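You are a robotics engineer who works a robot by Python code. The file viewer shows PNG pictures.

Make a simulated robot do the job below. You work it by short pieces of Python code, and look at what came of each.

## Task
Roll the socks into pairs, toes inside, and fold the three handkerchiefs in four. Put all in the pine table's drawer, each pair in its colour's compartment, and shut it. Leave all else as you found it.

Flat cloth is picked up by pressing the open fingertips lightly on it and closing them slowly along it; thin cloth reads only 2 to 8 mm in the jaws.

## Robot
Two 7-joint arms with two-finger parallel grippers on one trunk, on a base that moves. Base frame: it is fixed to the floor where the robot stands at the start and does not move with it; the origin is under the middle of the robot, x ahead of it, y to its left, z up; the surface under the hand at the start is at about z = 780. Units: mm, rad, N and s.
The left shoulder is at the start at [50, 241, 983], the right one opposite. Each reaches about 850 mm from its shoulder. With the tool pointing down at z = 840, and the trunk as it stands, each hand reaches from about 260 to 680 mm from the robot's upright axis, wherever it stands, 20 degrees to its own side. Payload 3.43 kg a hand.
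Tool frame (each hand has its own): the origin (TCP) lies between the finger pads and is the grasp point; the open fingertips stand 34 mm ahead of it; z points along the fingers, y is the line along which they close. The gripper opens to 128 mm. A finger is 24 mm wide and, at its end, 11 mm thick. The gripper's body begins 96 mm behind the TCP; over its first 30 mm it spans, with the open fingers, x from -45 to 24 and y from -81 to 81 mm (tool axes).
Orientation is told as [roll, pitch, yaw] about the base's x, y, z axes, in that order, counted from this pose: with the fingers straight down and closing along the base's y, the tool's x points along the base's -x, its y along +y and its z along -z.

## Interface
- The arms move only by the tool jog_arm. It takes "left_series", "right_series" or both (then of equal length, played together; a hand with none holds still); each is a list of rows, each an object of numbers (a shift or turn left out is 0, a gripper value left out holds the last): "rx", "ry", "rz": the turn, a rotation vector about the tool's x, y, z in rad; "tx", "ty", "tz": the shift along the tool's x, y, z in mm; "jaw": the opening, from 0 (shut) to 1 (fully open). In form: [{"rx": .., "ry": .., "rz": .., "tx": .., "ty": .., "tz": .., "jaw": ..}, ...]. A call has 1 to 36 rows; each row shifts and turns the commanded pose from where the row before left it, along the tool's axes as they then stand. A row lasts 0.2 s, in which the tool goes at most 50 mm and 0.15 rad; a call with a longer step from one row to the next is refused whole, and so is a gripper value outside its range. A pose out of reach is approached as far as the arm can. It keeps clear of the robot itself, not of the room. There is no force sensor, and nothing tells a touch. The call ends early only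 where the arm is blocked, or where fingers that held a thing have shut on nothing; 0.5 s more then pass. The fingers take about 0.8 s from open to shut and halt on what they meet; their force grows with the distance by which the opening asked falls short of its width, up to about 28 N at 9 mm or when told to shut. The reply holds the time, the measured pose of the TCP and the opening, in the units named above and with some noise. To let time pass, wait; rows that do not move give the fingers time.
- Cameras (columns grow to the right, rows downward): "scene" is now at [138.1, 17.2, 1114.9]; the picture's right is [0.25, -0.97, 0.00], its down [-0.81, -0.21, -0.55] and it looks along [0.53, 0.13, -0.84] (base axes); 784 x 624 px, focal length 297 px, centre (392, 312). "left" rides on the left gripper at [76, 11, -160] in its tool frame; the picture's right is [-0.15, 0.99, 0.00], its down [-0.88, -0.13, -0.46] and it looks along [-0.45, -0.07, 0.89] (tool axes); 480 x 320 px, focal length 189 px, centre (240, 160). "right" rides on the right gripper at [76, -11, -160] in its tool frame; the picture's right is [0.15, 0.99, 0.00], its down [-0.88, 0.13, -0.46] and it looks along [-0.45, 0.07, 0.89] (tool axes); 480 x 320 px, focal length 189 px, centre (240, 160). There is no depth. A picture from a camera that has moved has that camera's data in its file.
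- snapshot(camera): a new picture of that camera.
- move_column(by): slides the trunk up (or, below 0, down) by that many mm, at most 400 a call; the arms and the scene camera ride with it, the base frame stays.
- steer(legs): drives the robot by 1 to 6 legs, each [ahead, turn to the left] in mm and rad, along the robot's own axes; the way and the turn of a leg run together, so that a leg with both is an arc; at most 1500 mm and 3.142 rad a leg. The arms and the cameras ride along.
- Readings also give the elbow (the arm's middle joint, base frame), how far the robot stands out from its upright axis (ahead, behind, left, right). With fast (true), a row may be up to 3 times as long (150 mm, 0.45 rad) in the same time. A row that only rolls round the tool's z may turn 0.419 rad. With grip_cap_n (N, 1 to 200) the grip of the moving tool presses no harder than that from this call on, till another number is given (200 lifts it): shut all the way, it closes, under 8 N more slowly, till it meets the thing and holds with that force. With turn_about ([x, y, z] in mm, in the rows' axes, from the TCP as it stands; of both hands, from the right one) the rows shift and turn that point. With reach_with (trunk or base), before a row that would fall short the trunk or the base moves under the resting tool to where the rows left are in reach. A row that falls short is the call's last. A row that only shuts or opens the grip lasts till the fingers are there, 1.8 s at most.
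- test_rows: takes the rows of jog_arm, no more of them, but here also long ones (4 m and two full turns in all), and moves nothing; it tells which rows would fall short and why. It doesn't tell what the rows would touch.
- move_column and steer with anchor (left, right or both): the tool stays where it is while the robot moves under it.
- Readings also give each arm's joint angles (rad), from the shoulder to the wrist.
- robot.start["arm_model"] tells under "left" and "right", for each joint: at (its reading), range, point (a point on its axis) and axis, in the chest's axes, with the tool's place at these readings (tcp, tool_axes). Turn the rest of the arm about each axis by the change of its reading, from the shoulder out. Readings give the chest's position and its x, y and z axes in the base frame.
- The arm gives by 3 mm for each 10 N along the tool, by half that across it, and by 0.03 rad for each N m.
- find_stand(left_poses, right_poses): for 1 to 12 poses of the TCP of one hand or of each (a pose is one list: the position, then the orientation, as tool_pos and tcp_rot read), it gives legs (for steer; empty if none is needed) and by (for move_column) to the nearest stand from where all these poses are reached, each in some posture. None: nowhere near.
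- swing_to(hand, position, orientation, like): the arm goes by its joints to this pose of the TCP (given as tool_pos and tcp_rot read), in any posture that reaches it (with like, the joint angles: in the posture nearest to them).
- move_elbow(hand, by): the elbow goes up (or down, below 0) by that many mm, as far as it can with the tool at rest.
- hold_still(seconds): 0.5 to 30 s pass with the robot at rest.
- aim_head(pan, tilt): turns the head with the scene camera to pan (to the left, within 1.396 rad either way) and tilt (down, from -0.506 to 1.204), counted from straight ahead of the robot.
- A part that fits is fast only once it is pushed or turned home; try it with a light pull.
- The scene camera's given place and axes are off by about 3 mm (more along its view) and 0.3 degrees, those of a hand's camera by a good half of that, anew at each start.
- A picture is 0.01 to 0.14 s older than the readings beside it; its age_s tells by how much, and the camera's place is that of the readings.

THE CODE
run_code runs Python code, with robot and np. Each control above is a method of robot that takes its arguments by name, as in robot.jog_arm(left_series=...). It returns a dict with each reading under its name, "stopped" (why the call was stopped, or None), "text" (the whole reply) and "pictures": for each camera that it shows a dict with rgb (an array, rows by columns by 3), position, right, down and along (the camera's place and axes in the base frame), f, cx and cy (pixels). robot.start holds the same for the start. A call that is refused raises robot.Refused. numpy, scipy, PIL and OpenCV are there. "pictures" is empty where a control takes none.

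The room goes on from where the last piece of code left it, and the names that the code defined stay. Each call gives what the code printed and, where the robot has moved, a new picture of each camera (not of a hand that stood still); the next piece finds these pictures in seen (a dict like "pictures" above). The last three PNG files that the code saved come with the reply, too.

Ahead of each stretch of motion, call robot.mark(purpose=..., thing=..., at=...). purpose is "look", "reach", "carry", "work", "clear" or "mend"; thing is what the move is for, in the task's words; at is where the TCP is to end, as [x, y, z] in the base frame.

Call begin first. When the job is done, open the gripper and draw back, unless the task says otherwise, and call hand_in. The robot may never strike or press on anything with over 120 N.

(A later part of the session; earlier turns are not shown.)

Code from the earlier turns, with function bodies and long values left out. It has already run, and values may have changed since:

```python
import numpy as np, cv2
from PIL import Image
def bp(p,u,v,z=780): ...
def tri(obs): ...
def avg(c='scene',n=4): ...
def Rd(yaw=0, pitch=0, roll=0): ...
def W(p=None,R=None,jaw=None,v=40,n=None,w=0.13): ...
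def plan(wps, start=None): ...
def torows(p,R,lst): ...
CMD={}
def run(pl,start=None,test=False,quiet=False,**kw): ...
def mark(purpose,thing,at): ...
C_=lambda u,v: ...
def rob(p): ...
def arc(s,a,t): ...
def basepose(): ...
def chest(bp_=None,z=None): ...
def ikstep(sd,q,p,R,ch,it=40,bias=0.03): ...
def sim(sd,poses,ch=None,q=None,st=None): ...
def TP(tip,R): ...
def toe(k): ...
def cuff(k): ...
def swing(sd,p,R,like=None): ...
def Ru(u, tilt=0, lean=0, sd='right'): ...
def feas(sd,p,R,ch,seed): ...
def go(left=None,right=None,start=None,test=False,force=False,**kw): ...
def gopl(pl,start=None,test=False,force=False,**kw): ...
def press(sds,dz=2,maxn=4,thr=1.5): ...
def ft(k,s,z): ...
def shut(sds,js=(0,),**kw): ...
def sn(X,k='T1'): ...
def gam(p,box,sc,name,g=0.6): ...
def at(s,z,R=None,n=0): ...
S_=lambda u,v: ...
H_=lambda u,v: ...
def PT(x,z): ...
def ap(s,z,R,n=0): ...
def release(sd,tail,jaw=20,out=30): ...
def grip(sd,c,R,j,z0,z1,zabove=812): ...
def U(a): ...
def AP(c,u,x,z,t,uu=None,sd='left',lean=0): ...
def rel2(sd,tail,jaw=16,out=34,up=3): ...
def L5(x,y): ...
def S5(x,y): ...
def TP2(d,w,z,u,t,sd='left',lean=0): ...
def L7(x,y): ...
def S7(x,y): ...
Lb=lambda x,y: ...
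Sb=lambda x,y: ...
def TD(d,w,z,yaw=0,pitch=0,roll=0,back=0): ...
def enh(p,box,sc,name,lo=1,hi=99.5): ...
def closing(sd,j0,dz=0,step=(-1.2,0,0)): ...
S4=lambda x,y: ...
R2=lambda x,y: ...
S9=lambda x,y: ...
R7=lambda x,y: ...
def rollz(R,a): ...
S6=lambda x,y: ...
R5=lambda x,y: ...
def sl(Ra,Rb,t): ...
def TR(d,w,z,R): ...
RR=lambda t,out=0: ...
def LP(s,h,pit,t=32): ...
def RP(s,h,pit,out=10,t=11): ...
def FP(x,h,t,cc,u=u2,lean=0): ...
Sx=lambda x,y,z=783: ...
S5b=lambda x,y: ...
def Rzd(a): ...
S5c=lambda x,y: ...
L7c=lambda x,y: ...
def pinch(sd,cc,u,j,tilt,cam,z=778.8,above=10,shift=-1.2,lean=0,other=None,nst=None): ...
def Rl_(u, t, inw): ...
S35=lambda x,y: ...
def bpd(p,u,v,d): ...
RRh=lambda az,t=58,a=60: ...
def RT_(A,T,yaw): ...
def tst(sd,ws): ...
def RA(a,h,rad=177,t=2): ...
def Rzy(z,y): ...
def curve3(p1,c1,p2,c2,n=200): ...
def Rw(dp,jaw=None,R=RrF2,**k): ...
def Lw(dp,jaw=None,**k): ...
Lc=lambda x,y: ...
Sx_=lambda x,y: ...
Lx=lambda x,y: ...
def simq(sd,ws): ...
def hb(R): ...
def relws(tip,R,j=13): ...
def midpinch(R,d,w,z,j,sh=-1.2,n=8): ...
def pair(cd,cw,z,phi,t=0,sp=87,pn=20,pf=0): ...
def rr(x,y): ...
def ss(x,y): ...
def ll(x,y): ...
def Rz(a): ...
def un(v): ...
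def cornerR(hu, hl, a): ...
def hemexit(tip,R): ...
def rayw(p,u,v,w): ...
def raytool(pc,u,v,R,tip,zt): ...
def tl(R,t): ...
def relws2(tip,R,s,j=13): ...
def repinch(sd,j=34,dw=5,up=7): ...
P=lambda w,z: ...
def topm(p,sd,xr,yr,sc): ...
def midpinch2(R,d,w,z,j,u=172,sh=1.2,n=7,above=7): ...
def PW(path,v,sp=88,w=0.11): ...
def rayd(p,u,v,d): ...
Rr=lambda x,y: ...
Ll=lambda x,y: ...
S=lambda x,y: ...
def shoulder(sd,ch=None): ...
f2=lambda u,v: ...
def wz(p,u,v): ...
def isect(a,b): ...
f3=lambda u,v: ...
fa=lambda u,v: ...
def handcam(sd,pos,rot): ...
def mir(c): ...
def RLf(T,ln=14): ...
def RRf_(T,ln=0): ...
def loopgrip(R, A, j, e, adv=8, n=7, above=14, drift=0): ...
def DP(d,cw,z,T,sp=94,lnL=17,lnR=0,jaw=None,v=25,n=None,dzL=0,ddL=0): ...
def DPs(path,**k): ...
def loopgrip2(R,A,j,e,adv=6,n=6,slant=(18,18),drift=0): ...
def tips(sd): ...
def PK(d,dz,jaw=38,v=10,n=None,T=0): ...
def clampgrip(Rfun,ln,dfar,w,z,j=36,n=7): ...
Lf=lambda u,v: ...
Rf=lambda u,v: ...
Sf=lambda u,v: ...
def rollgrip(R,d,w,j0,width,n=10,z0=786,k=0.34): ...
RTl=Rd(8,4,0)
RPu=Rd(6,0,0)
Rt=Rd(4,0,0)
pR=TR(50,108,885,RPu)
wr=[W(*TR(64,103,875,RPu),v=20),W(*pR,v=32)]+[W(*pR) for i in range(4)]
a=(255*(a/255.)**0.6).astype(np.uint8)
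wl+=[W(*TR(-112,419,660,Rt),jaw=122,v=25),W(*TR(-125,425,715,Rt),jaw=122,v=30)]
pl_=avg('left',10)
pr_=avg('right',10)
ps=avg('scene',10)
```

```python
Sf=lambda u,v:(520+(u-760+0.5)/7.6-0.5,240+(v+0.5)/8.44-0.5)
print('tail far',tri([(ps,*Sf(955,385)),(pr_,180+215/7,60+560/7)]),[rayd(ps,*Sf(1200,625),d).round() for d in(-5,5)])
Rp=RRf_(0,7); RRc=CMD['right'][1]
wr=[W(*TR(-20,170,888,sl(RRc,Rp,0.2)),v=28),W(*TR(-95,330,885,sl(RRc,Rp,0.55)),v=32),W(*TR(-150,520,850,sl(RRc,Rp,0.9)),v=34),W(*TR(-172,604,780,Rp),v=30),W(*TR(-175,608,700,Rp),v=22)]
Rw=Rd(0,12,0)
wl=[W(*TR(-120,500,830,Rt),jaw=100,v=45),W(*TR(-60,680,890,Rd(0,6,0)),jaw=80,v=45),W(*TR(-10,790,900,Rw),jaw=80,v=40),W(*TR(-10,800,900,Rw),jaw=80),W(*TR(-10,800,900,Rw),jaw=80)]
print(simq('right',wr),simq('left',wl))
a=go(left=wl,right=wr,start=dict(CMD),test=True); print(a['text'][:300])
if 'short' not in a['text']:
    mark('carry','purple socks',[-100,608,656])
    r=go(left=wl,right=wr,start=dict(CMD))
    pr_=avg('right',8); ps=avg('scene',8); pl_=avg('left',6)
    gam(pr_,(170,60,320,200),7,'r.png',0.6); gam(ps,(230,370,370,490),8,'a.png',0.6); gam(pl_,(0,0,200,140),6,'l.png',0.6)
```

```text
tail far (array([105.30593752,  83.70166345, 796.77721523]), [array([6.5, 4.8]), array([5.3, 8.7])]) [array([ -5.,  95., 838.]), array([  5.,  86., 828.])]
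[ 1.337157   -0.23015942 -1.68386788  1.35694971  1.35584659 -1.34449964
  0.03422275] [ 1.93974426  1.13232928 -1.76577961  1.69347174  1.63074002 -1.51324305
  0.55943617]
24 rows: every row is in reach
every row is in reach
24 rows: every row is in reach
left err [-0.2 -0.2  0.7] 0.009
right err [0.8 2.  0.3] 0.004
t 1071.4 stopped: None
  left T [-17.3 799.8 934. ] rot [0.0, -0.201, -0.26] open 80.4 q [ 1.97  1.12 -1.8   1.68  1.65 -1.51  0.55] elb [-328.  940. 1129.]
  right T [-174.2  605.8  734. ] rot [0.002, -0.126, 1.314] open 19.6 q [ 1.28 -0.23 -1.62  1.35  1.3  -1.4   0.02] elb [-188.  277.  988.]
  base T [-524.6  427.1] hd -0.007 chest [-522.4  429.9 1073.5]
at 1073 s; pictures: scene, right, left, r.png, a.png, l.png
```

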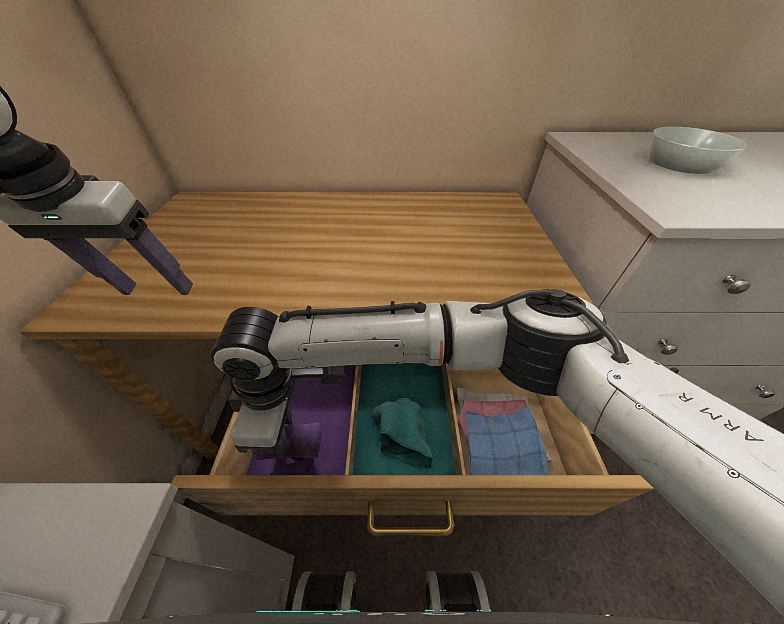

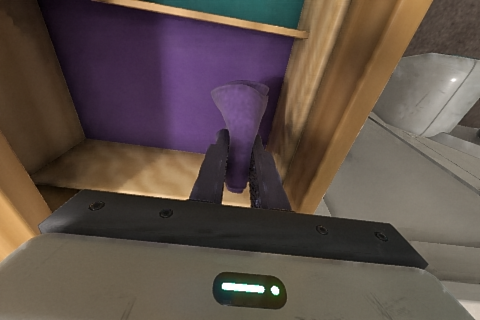

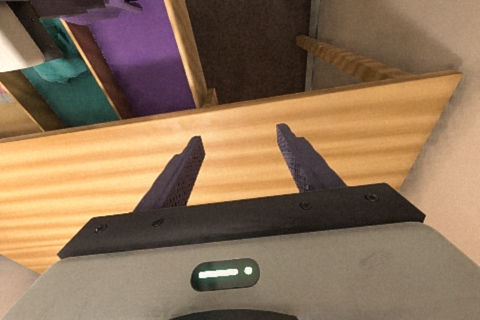

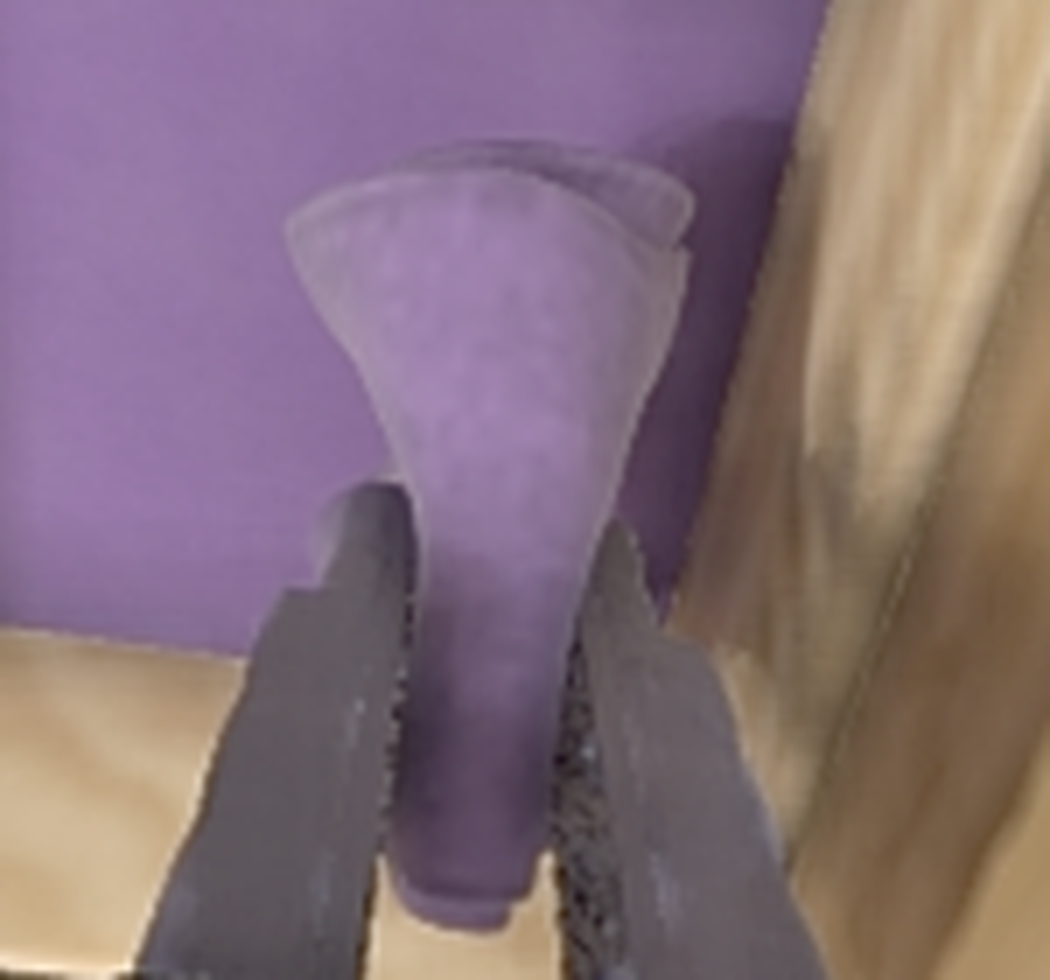

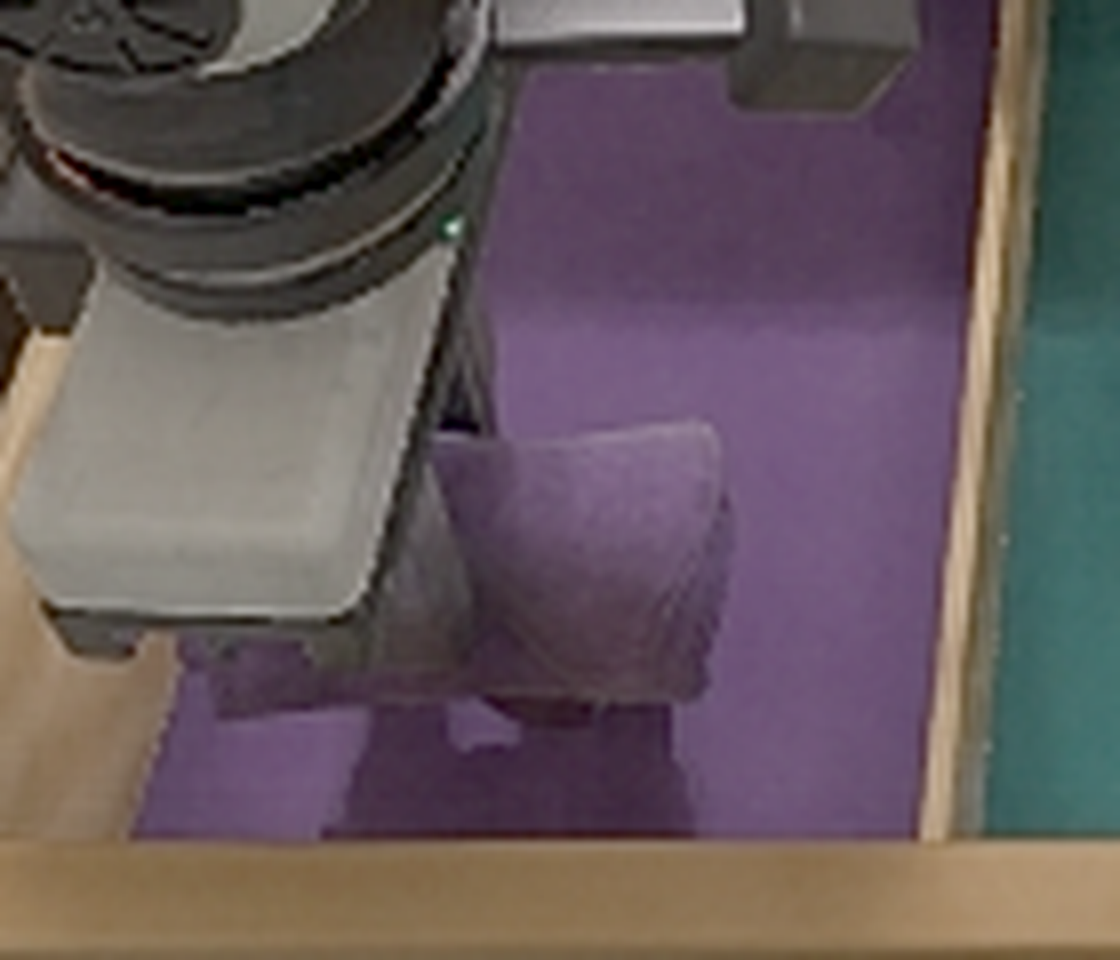

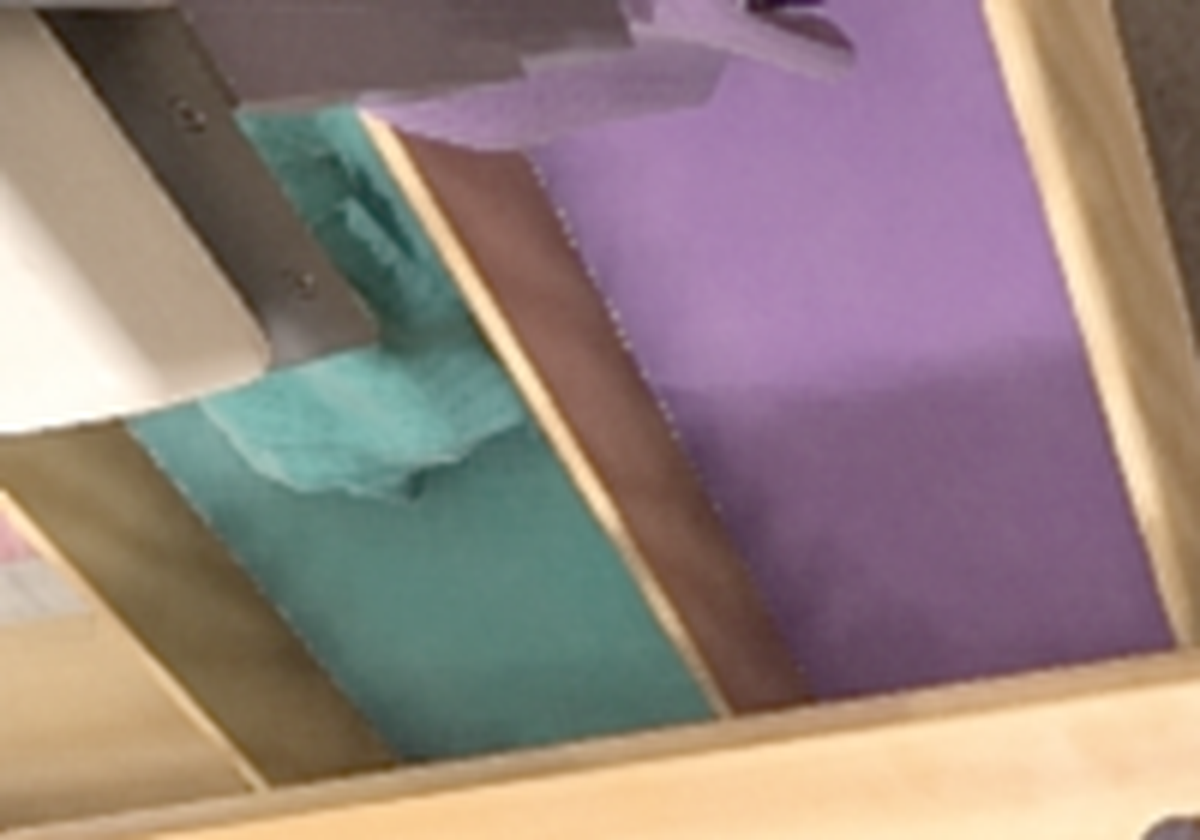

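```python
P=lambda d,z,T: TR(d,610,z,RRf_(T,7))
wr=[W(*P(-175,674,0),v=12),W(*P(-142,660,1),v=12),W(*P(-114,641,3),v=12),W(*P(-96,621,4),v=10)]
r=go(right=wr,start=dict(CMD))
pr_=avg('right',8); ps=avg('scene',8); pl_=avg('left',6)
enh(pr_,(170,60,320,200),7,'r.png'); gam(ps,(250,370,370,480),9,'a.png',0.6); enh(pl_,(70,0,200,110),8,'l.png')
```

```text
12 rows: right hand would fall short: row 10, 11, 12 (row 10: the arm would meet the robot's body; short by 4.0 mm and 0.0 rad; the last pose is in reach with the trunk moved by -50.0 mm; with reach_with the robot looks for a place from which the rows are in reach)
Traceback (most recent call last):
  File "code446", line 3, in <module>
    r=go(right=wr,start=dict(CMD))
  File "code30", line 5, in go
    return gopl(plan(w,start),start,test,force,**kw)
  File "code30", line 9, in gopl
    if 'short' in r['text'] and not force: raise RuntimeError('not in reach')
                                           ^^^^^^^^^^^^^^^^^^^^^^^^^^^^^^^^^^
RuntimeError: not in reach
at 1074 s; pictures: scene
```

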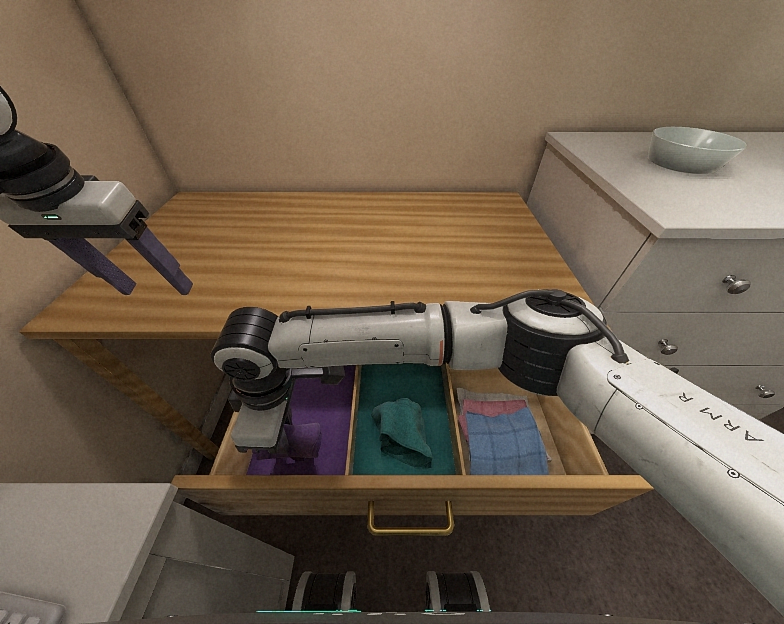

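```python
P=lambda d,z,T,ln,w=606: TR(d,w,z,RRf_(T,ln))
wr=[W(*P(-177,674,0,9),v=12),W(*P(-146,660,1,11),v=12),W(*P(-119,641,3,13),v=12),W(*P(-102,622,5,14),v=10)]
w2=[W(*P(-102,z,5*(1-f),14),jaw=j,n=1) for z,j,f in ((618,28,0),(614,42,0.1),(610,58,0.3),(606,74,0.5),(603,90,0.7),(602,104,0.8),(606,114,0.8))]
print(tst('right',wr+w2))
if 'short' not in tst('right',wr+w2)[1]:
    r=go(right=wr,start=dict(CMD))
    pr_=avg('right',8); ps=avg('scene',8); pl_=avg('left',6)
    enh(pr_,(170,60,320,200),7,'r.png'); gam(ps,(250,370,370,480),9,'a.png',0.6); enh(pl_,(70,0,200,110),8,'l.png')
```

```text
(19, 'every row is in reach')
12 rows: every row is in reach
right err [0.4 2.6 0.6] 0.004
t 1076.6 stopped: None
  left T [-17.3 799.8 934. ] rot [0.0, -0.201, -0.26] open 80.4 q [ 1.97  1.12 -1.8   1.68  1.65 -1.51  0.55] elb [-328.  941. 1129.]
  right T [-104.4  600.3  655.5] rot [-0.087, -0.243, 1.332] open 19.6 q [ 1.16 -0.17 -1.7   1.15  1.18 -1.12 -0.18] elb [-197.  260.  951.]
  base T [-524.6  427.1] hd -0.007 chest [-522.4  429.9 1073.8]
at 1077 s; pictures: scene, right, r.png, a.png, l.png
```

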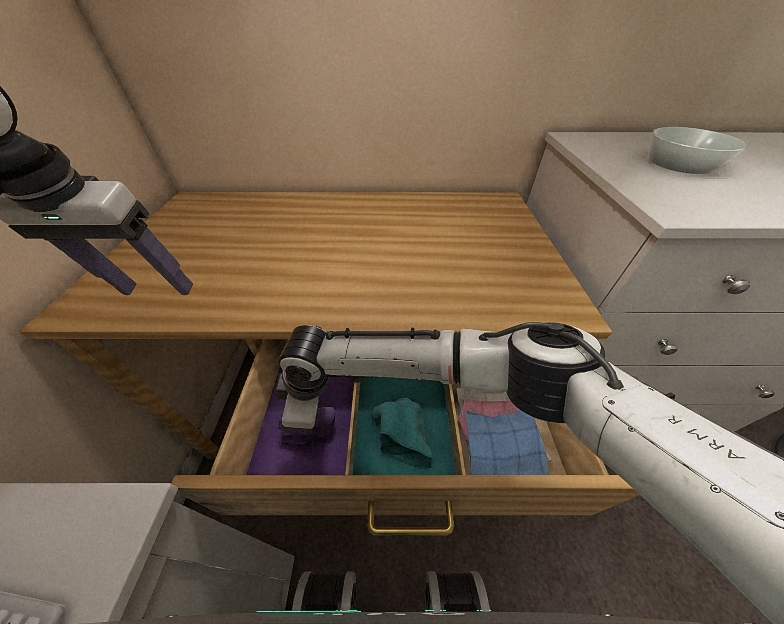

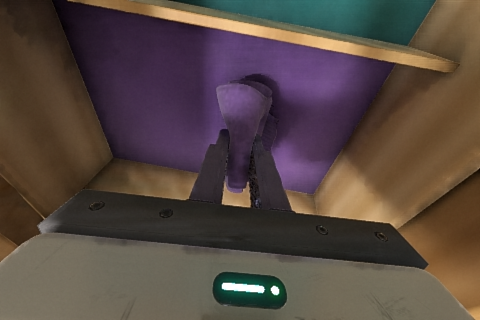

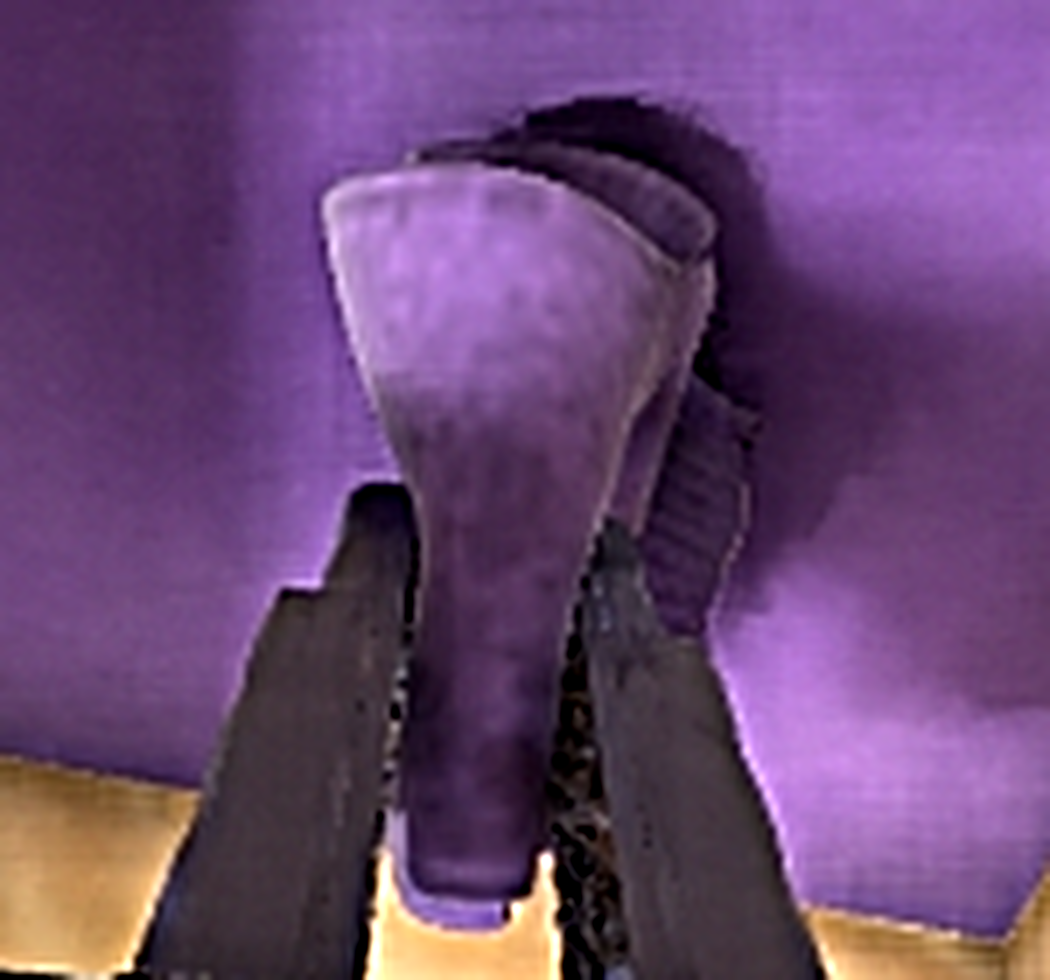

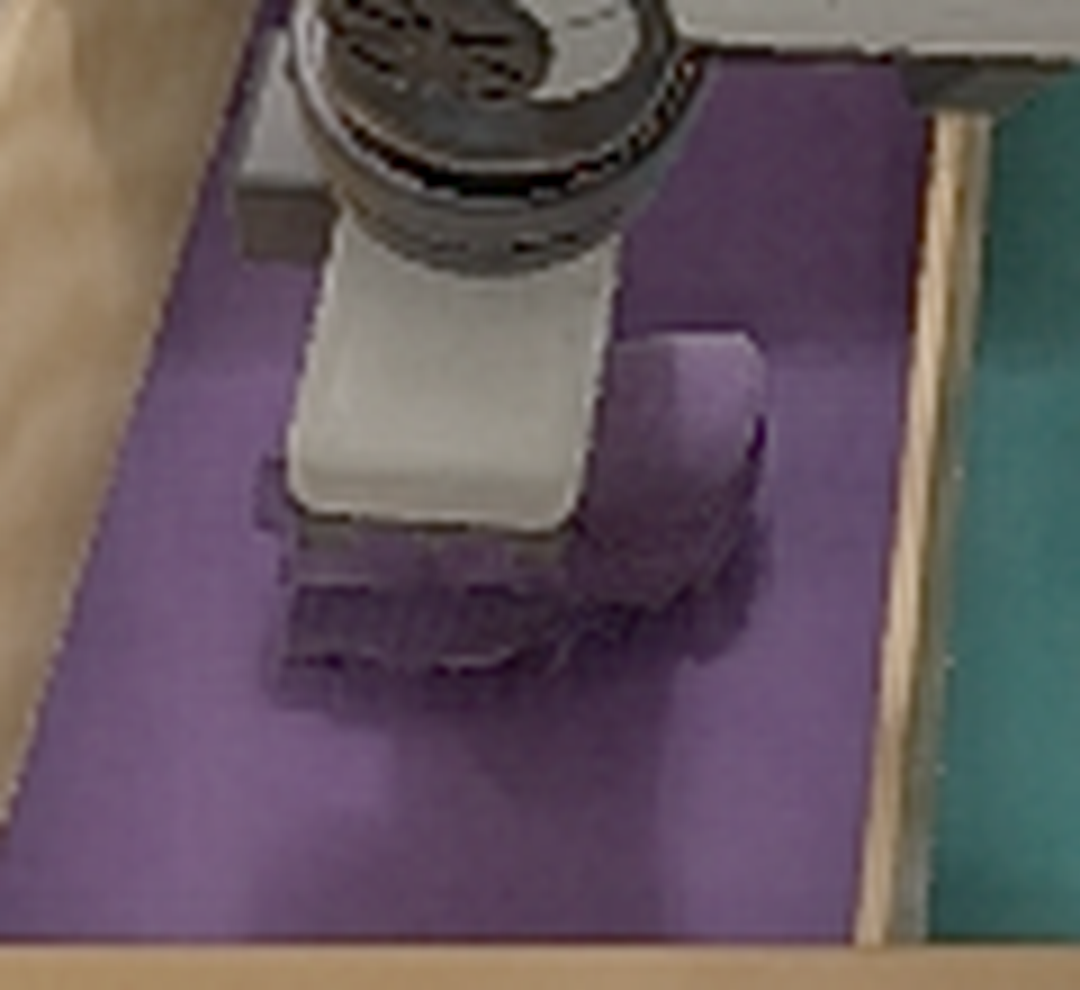

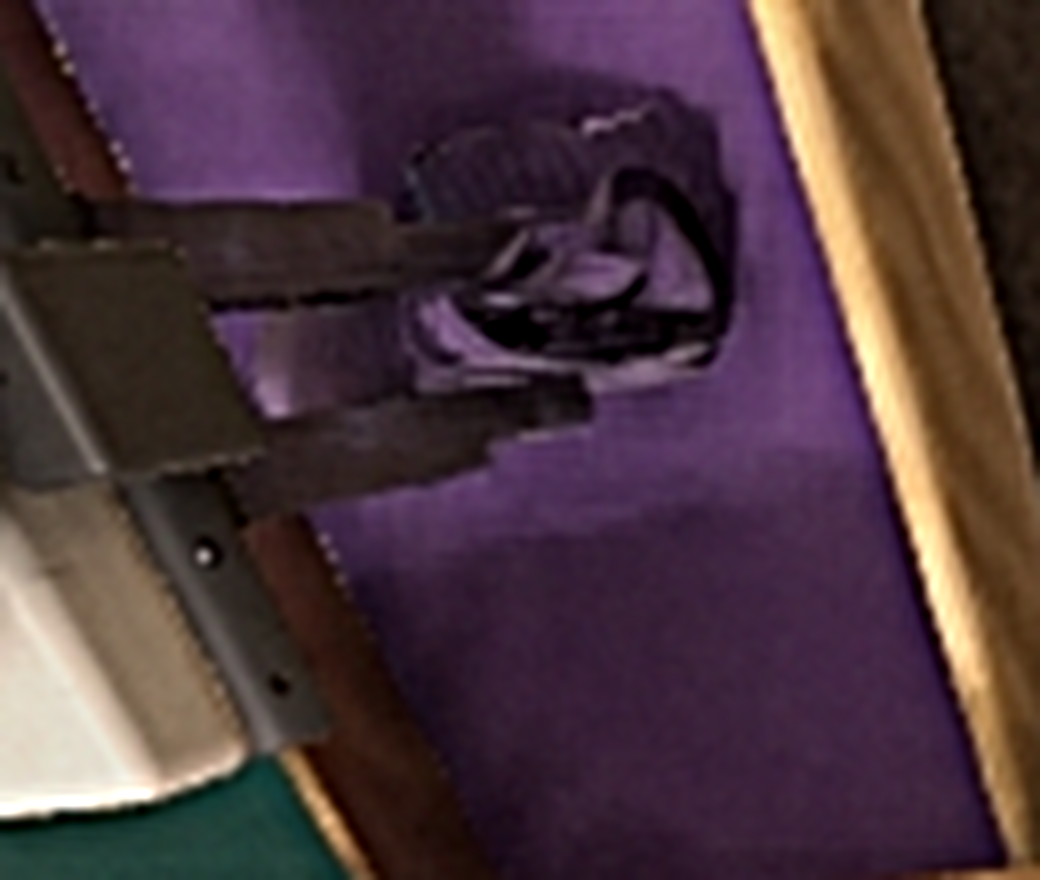

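```python
w2=[W(*P(d,z,5*(1-f),14),jaw=j,n=1) for d,z,j,f in ((-104,618,28,0),(-108,614,42,0.1),(-112,611,58,0.3),(-116,608,74,0.5),(-118,606,90,0.7),(-118,606,104,0.9),(-118,611,116,1))]
w2+=[W(*P(-118,660,0,14,598),jaw=120,v=25),W(*P(-125,720,0,14,585),jaw=120,v=30)]
mark('clear','purple socks',w2[-1]['p'])
r=go(right=w2,start=dict(CMD))
pr_=avg('right',10); ps=avg('scene',10); pl_=avg('left',8)
enh(pr_,(170,60,320,200),7,'r.png'); enh(ps,(260,385,360,470),10,'a.png'); enh(pl_,(90,0,200,100),9,'l.png')
```

```text
12 rows: every row is in reach
right err [1.4 1.7 0.8] 0.004
t 1079.6 stopped: None
  left T [-17.2 799.8 933.9] rot [0.0, -0.201, -0.26] open 80.4 q [ 1.97  1.12 -1.8   1.68  1.65 -1.51  0.55] elb [-328.  940. 1128.]
  right T [-123.6  578.5  753.8] rot [0.002, -0.243, 1.311] open 120.2 q [ 1.31 -0.06 -1.56  1.4   1.34 -1.31 -0.11] elb [-175.  225.  994.]
  base T [-524.6  427.1] hd -0.007 chest [-522.4  429.9 1072.5]
at 1080 s; pictures: scene, right, r.png, a.png, l.png
```

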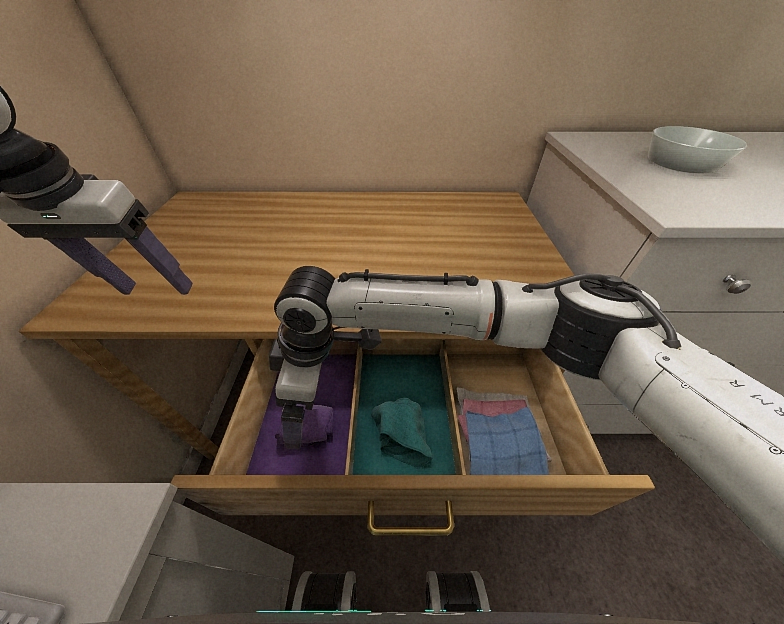

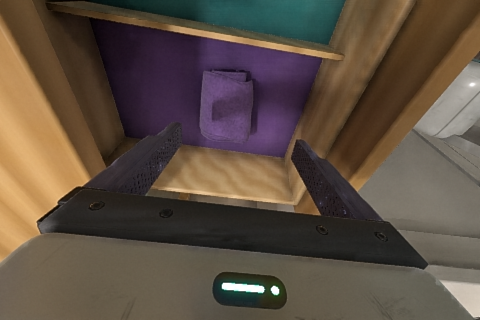

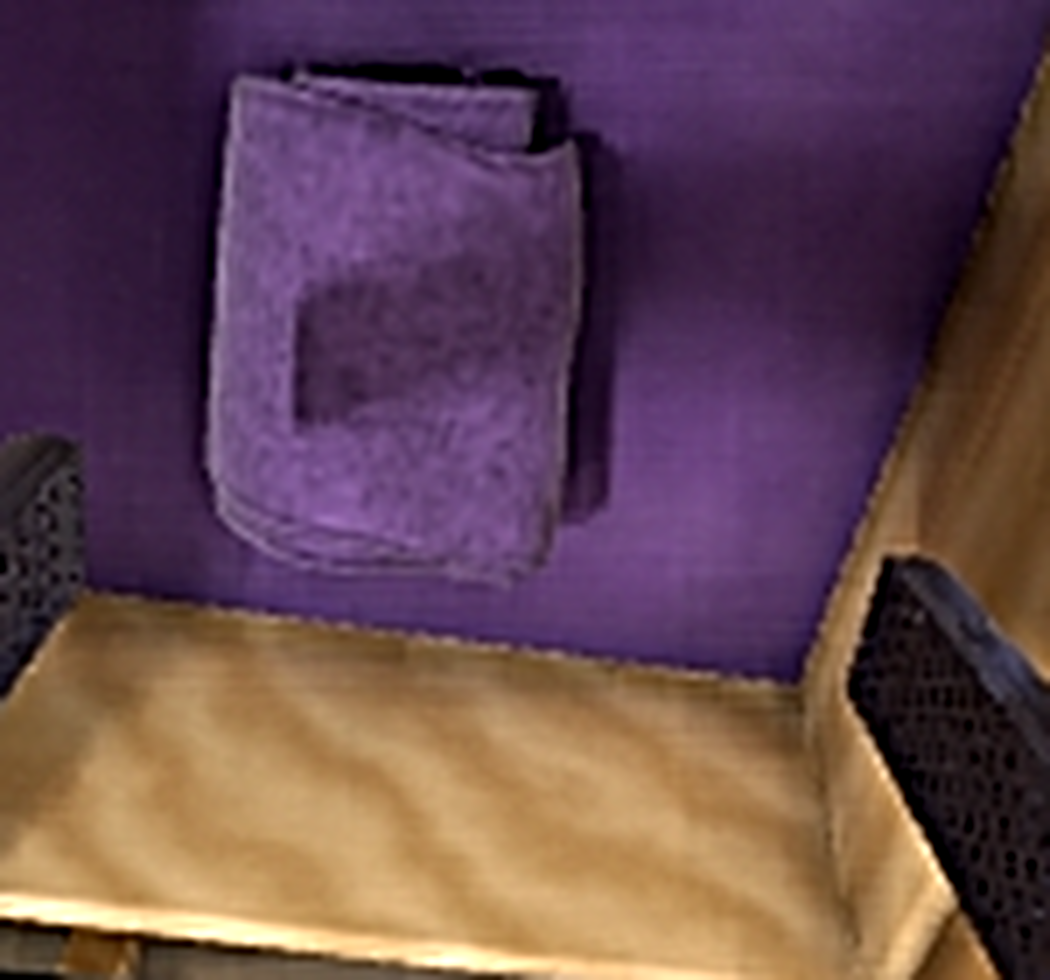

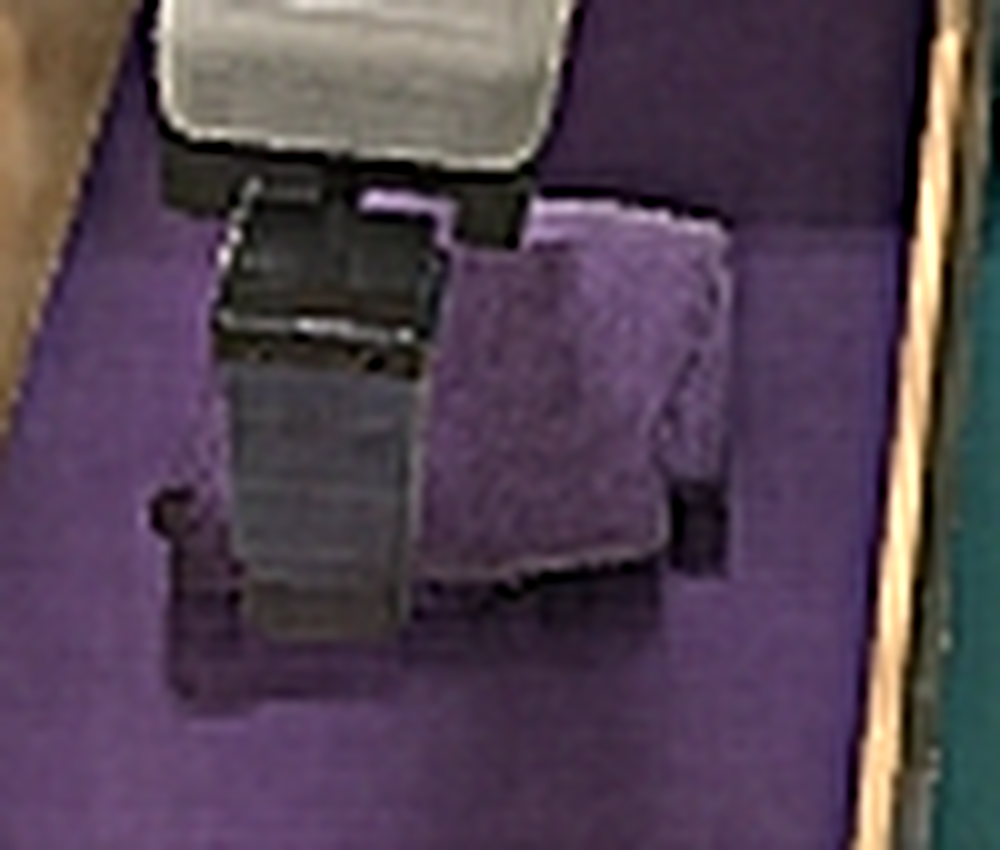

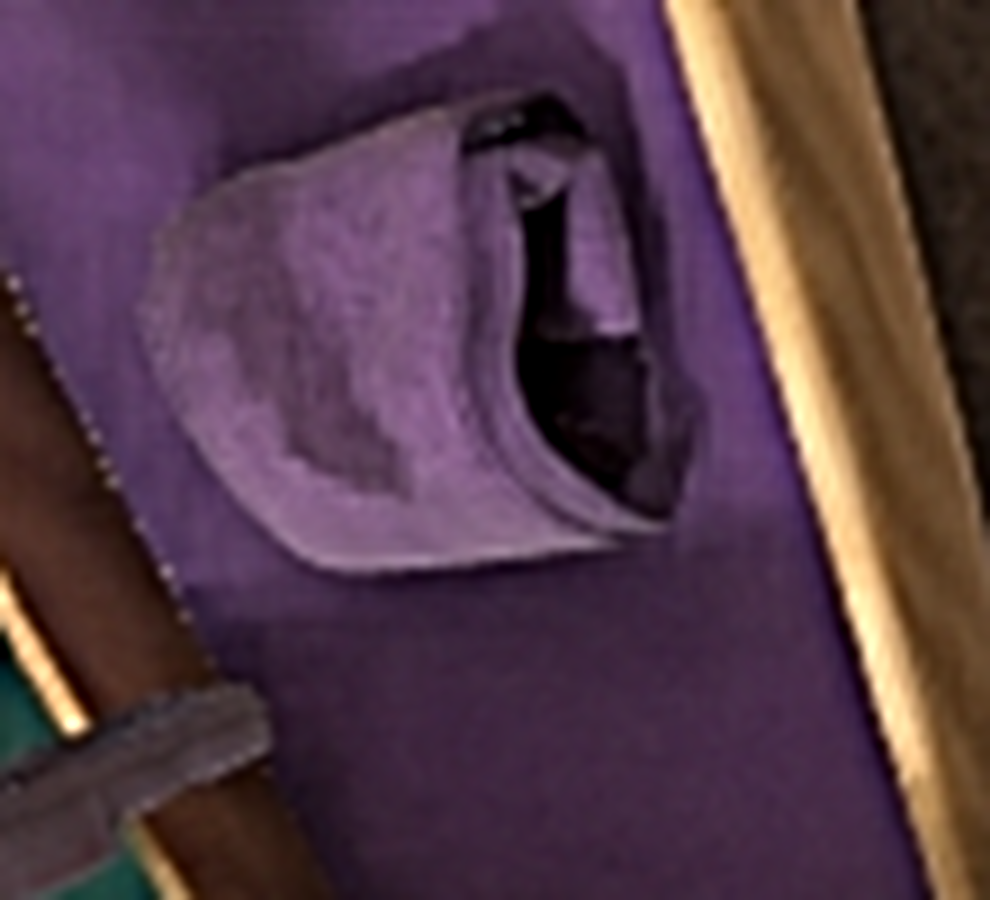

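```python
print('bar',bp(ps,411,531.5,668).round(1),bp(ps,375,531,668).round(1),bp(ps,448,531,668).round(1))
def PB(db,T,ln,back=0,w=392,up=0):
    R=RRf_(T,ln); yf=np.array([np.cos(np.radians(T)),0,np.sin(np.radians(T))])
    return TR(*(np.array([db,w,668.])+R[:,2]*17-yf*(17+back)+[0,0,up]),R)
for T0,ln in ((0,14),(0,25),(-6,20),(8,25)):
    ws=[W(*TR(-150,440,800,RRf_(0,ln)),jaw=20),W(*TR(-300,385,800,RRf_(T0,ln))),W(*PB(-291,T0,ln,8)),W(*PB(-150,15,ln)),W(*PB(-24,32,ln))]
    print(T0,ln,tst('right',ws))
```

```text
bar [-297.3  400.3  668. ] [-296.5  454.6  668. ] [-297.   344.4  668. ]
0 14 (21, 'right hand would fall short: row 9 (row 9: joint 4 at its end (1 is at the shoulder); short by 8.0 mm and 0.0 rad; another posture of the arm reaches the last pose; with reach_with the robot looks for a place from which the rows are in reach)')
0 25 (21, 'right hand would fall short: row 9 (row 9: joint 4 at its end (1 is at the shoulder); short by 32.0 mm and 0.0 rad; another posture of the arm reaches the last pose; with reach_with the robot looks for a place from which the rows are in reach)')
-6 20 (21, 'every row is in reach')
8 25 (22, 'right hand would fall short: row 9, 10 (row 9: joint 4 at its end (1 is at the shoulder); short by 21.0 mm and 0.017 rad; another posture of the arm reaches the last pose; with reach_with the robot looks for a place from which the rows are in reach)')
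at 1080 s; pictures: scene
```

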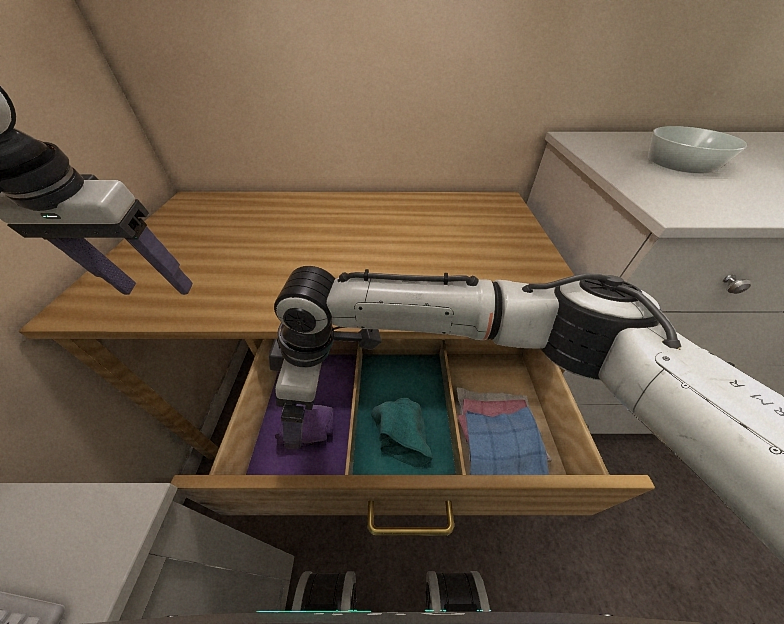

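```python
def PB(db,T,ln,back=0,w=400,up=0):
    R=RRf_(T,ln); yf=np.array([np.cos(np.radians(T)),0,np.sin(np.radians(T))])
    return TR(*(np.array([db,w,668.])+R[:,2]*13-yf*(17+back)+[0,0,up]),R)
w1=[W(*TR(-150,450,785,RRf_(-2,10)),jaw=60,v=35)]
w2=[W(*TR(-235,415,792,RRf_(-6,8)),jaw=0,v=35),W(*TR(-305,402,782,RRf_(-8,8)),jaw=0,v=30),W(*TR(-322,400,730,RRf_(-5,8)),jaw=0,v=28),W(*PB(-295,-3,8,10),jaw=0,v=22)]
w3=[W(*PB(-280,-2,8),v=8),W(*PB(-150,14,12),v=20),W(*PB(-45,32,15),v=18),W(*PB(-30,32,15),v=6)]
print(tst('right',w1+w2+w3))
if 'short' not in tst('right',w1+w2+w3)[1]:
    mark('reach','drawer handle',w2[-1]['p'])
    r=go(right=w1,start=dict(CMD),grip_cap_n=200)
    pr_=avg('right',10); ps=avg('scene',10)
    gam(pr_,(130,0,350,200),6,'r.png',0.7); gam(ps,(220,335,620,490),3.8,'a.png',0.7)
```

```text
(37, "right hand would fall short: row 7, 8, 9 (row 7: the arm would meet the robot's body; short by 21.0 mm and 0.017 rad; another posture of the arm reaches the last pose; with reach_with the robot looks for a place from which the rows are in reach)")
at 1080 s; pictures: scene
```

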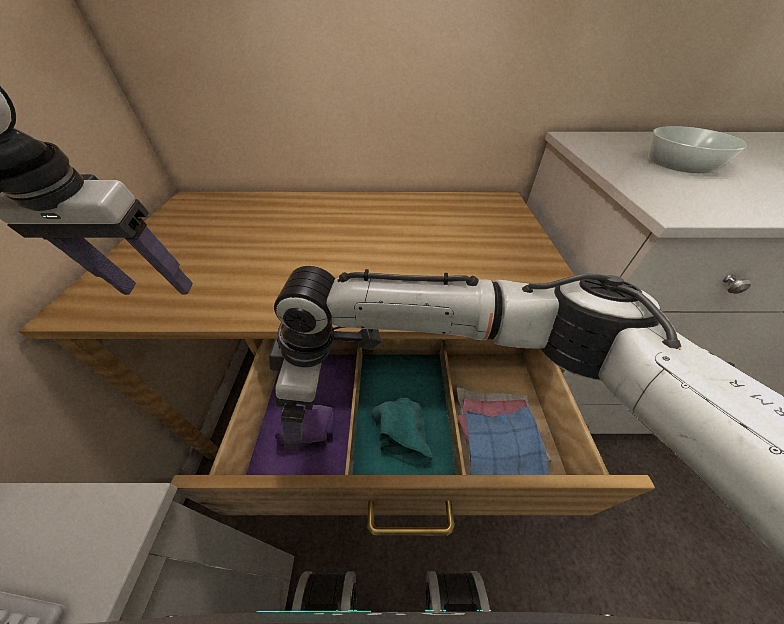

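```python
def PF(df,T,ln,back=0,w=400,z=722):
    # far outer tip edge on the face at df
    R=RRf_(T,ln); yf=np.array([np.cos(np.radians(T)),0,np.sin(np.radians(T))])
    return TR(*(np.array([df-back,w,z])-yf*11.5),R)
w1=[W(*TR(-150,450,785,RRf_(-2,10)),jaw=60,v=35)]
w2=[W(*TR(-225,415,792,RRf_(-2,10)),jaw=0,v=35),W(*TR(-284,402,782,RRf_(-2,10)),jaw=0,v=28),W(*TR(-290,400,755,RRf_(1,10)),jaw=0,v=20),W(*PF(-263,5,10,12),jaw=0,v=16)]
w3=[W(*PF(-250,7,10),v=8),W(*PF(-120,22,13),v=20),W(*PF(-14,36,15),v=18),W(*PF(2,36,15),v=6)]
print(tst('right',w1+w2),tst('right',w1+w2+w3))
if 'short' not in tst('right',w1+w2+w3)[1]+tst('right',w1+w2)[1]:
    mark('reach','drawer',w2[-1]['p'])
    r=go(right=w1,start=dict(CMD),grip_cap_n=200)
    pr_=avg('right',10); ps=avg('scene',10)
    gam(pr_,(130,0,350,200),6,'r.png',0.7); gam(ps,(220,335,620,490),3.8,'a.png',0.7)
```

```text
(16, 'every row is in reach') (35, 'every row is in reach')
5 rows: every row is in reach
right err [0.5 1.4 0.9] 0.005
t 1081.1 stopped: None
  left T [-17.2 800.  933.8] rot [0.0, -0.201, -0.26] open 80.4 q [ 1.97  1.12 -1.8   1.68  1.65 -1.51  0.55] elb [-328.  940. 1128.]
  right T [-148.3  445.5  819.4] rot [0.035, -0.178, 1.305] open 60.4 q [ 1.42  0.33 -1.48  1.86  1.49 -1.48 -0.05] elb [-177.  106. 1029.]
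  base T [-524.6  427.1] hd -0.007 chest [-522.3  430.1 1072.5]
at 1081 s; pictures: scene, right, r.png, a.png
```

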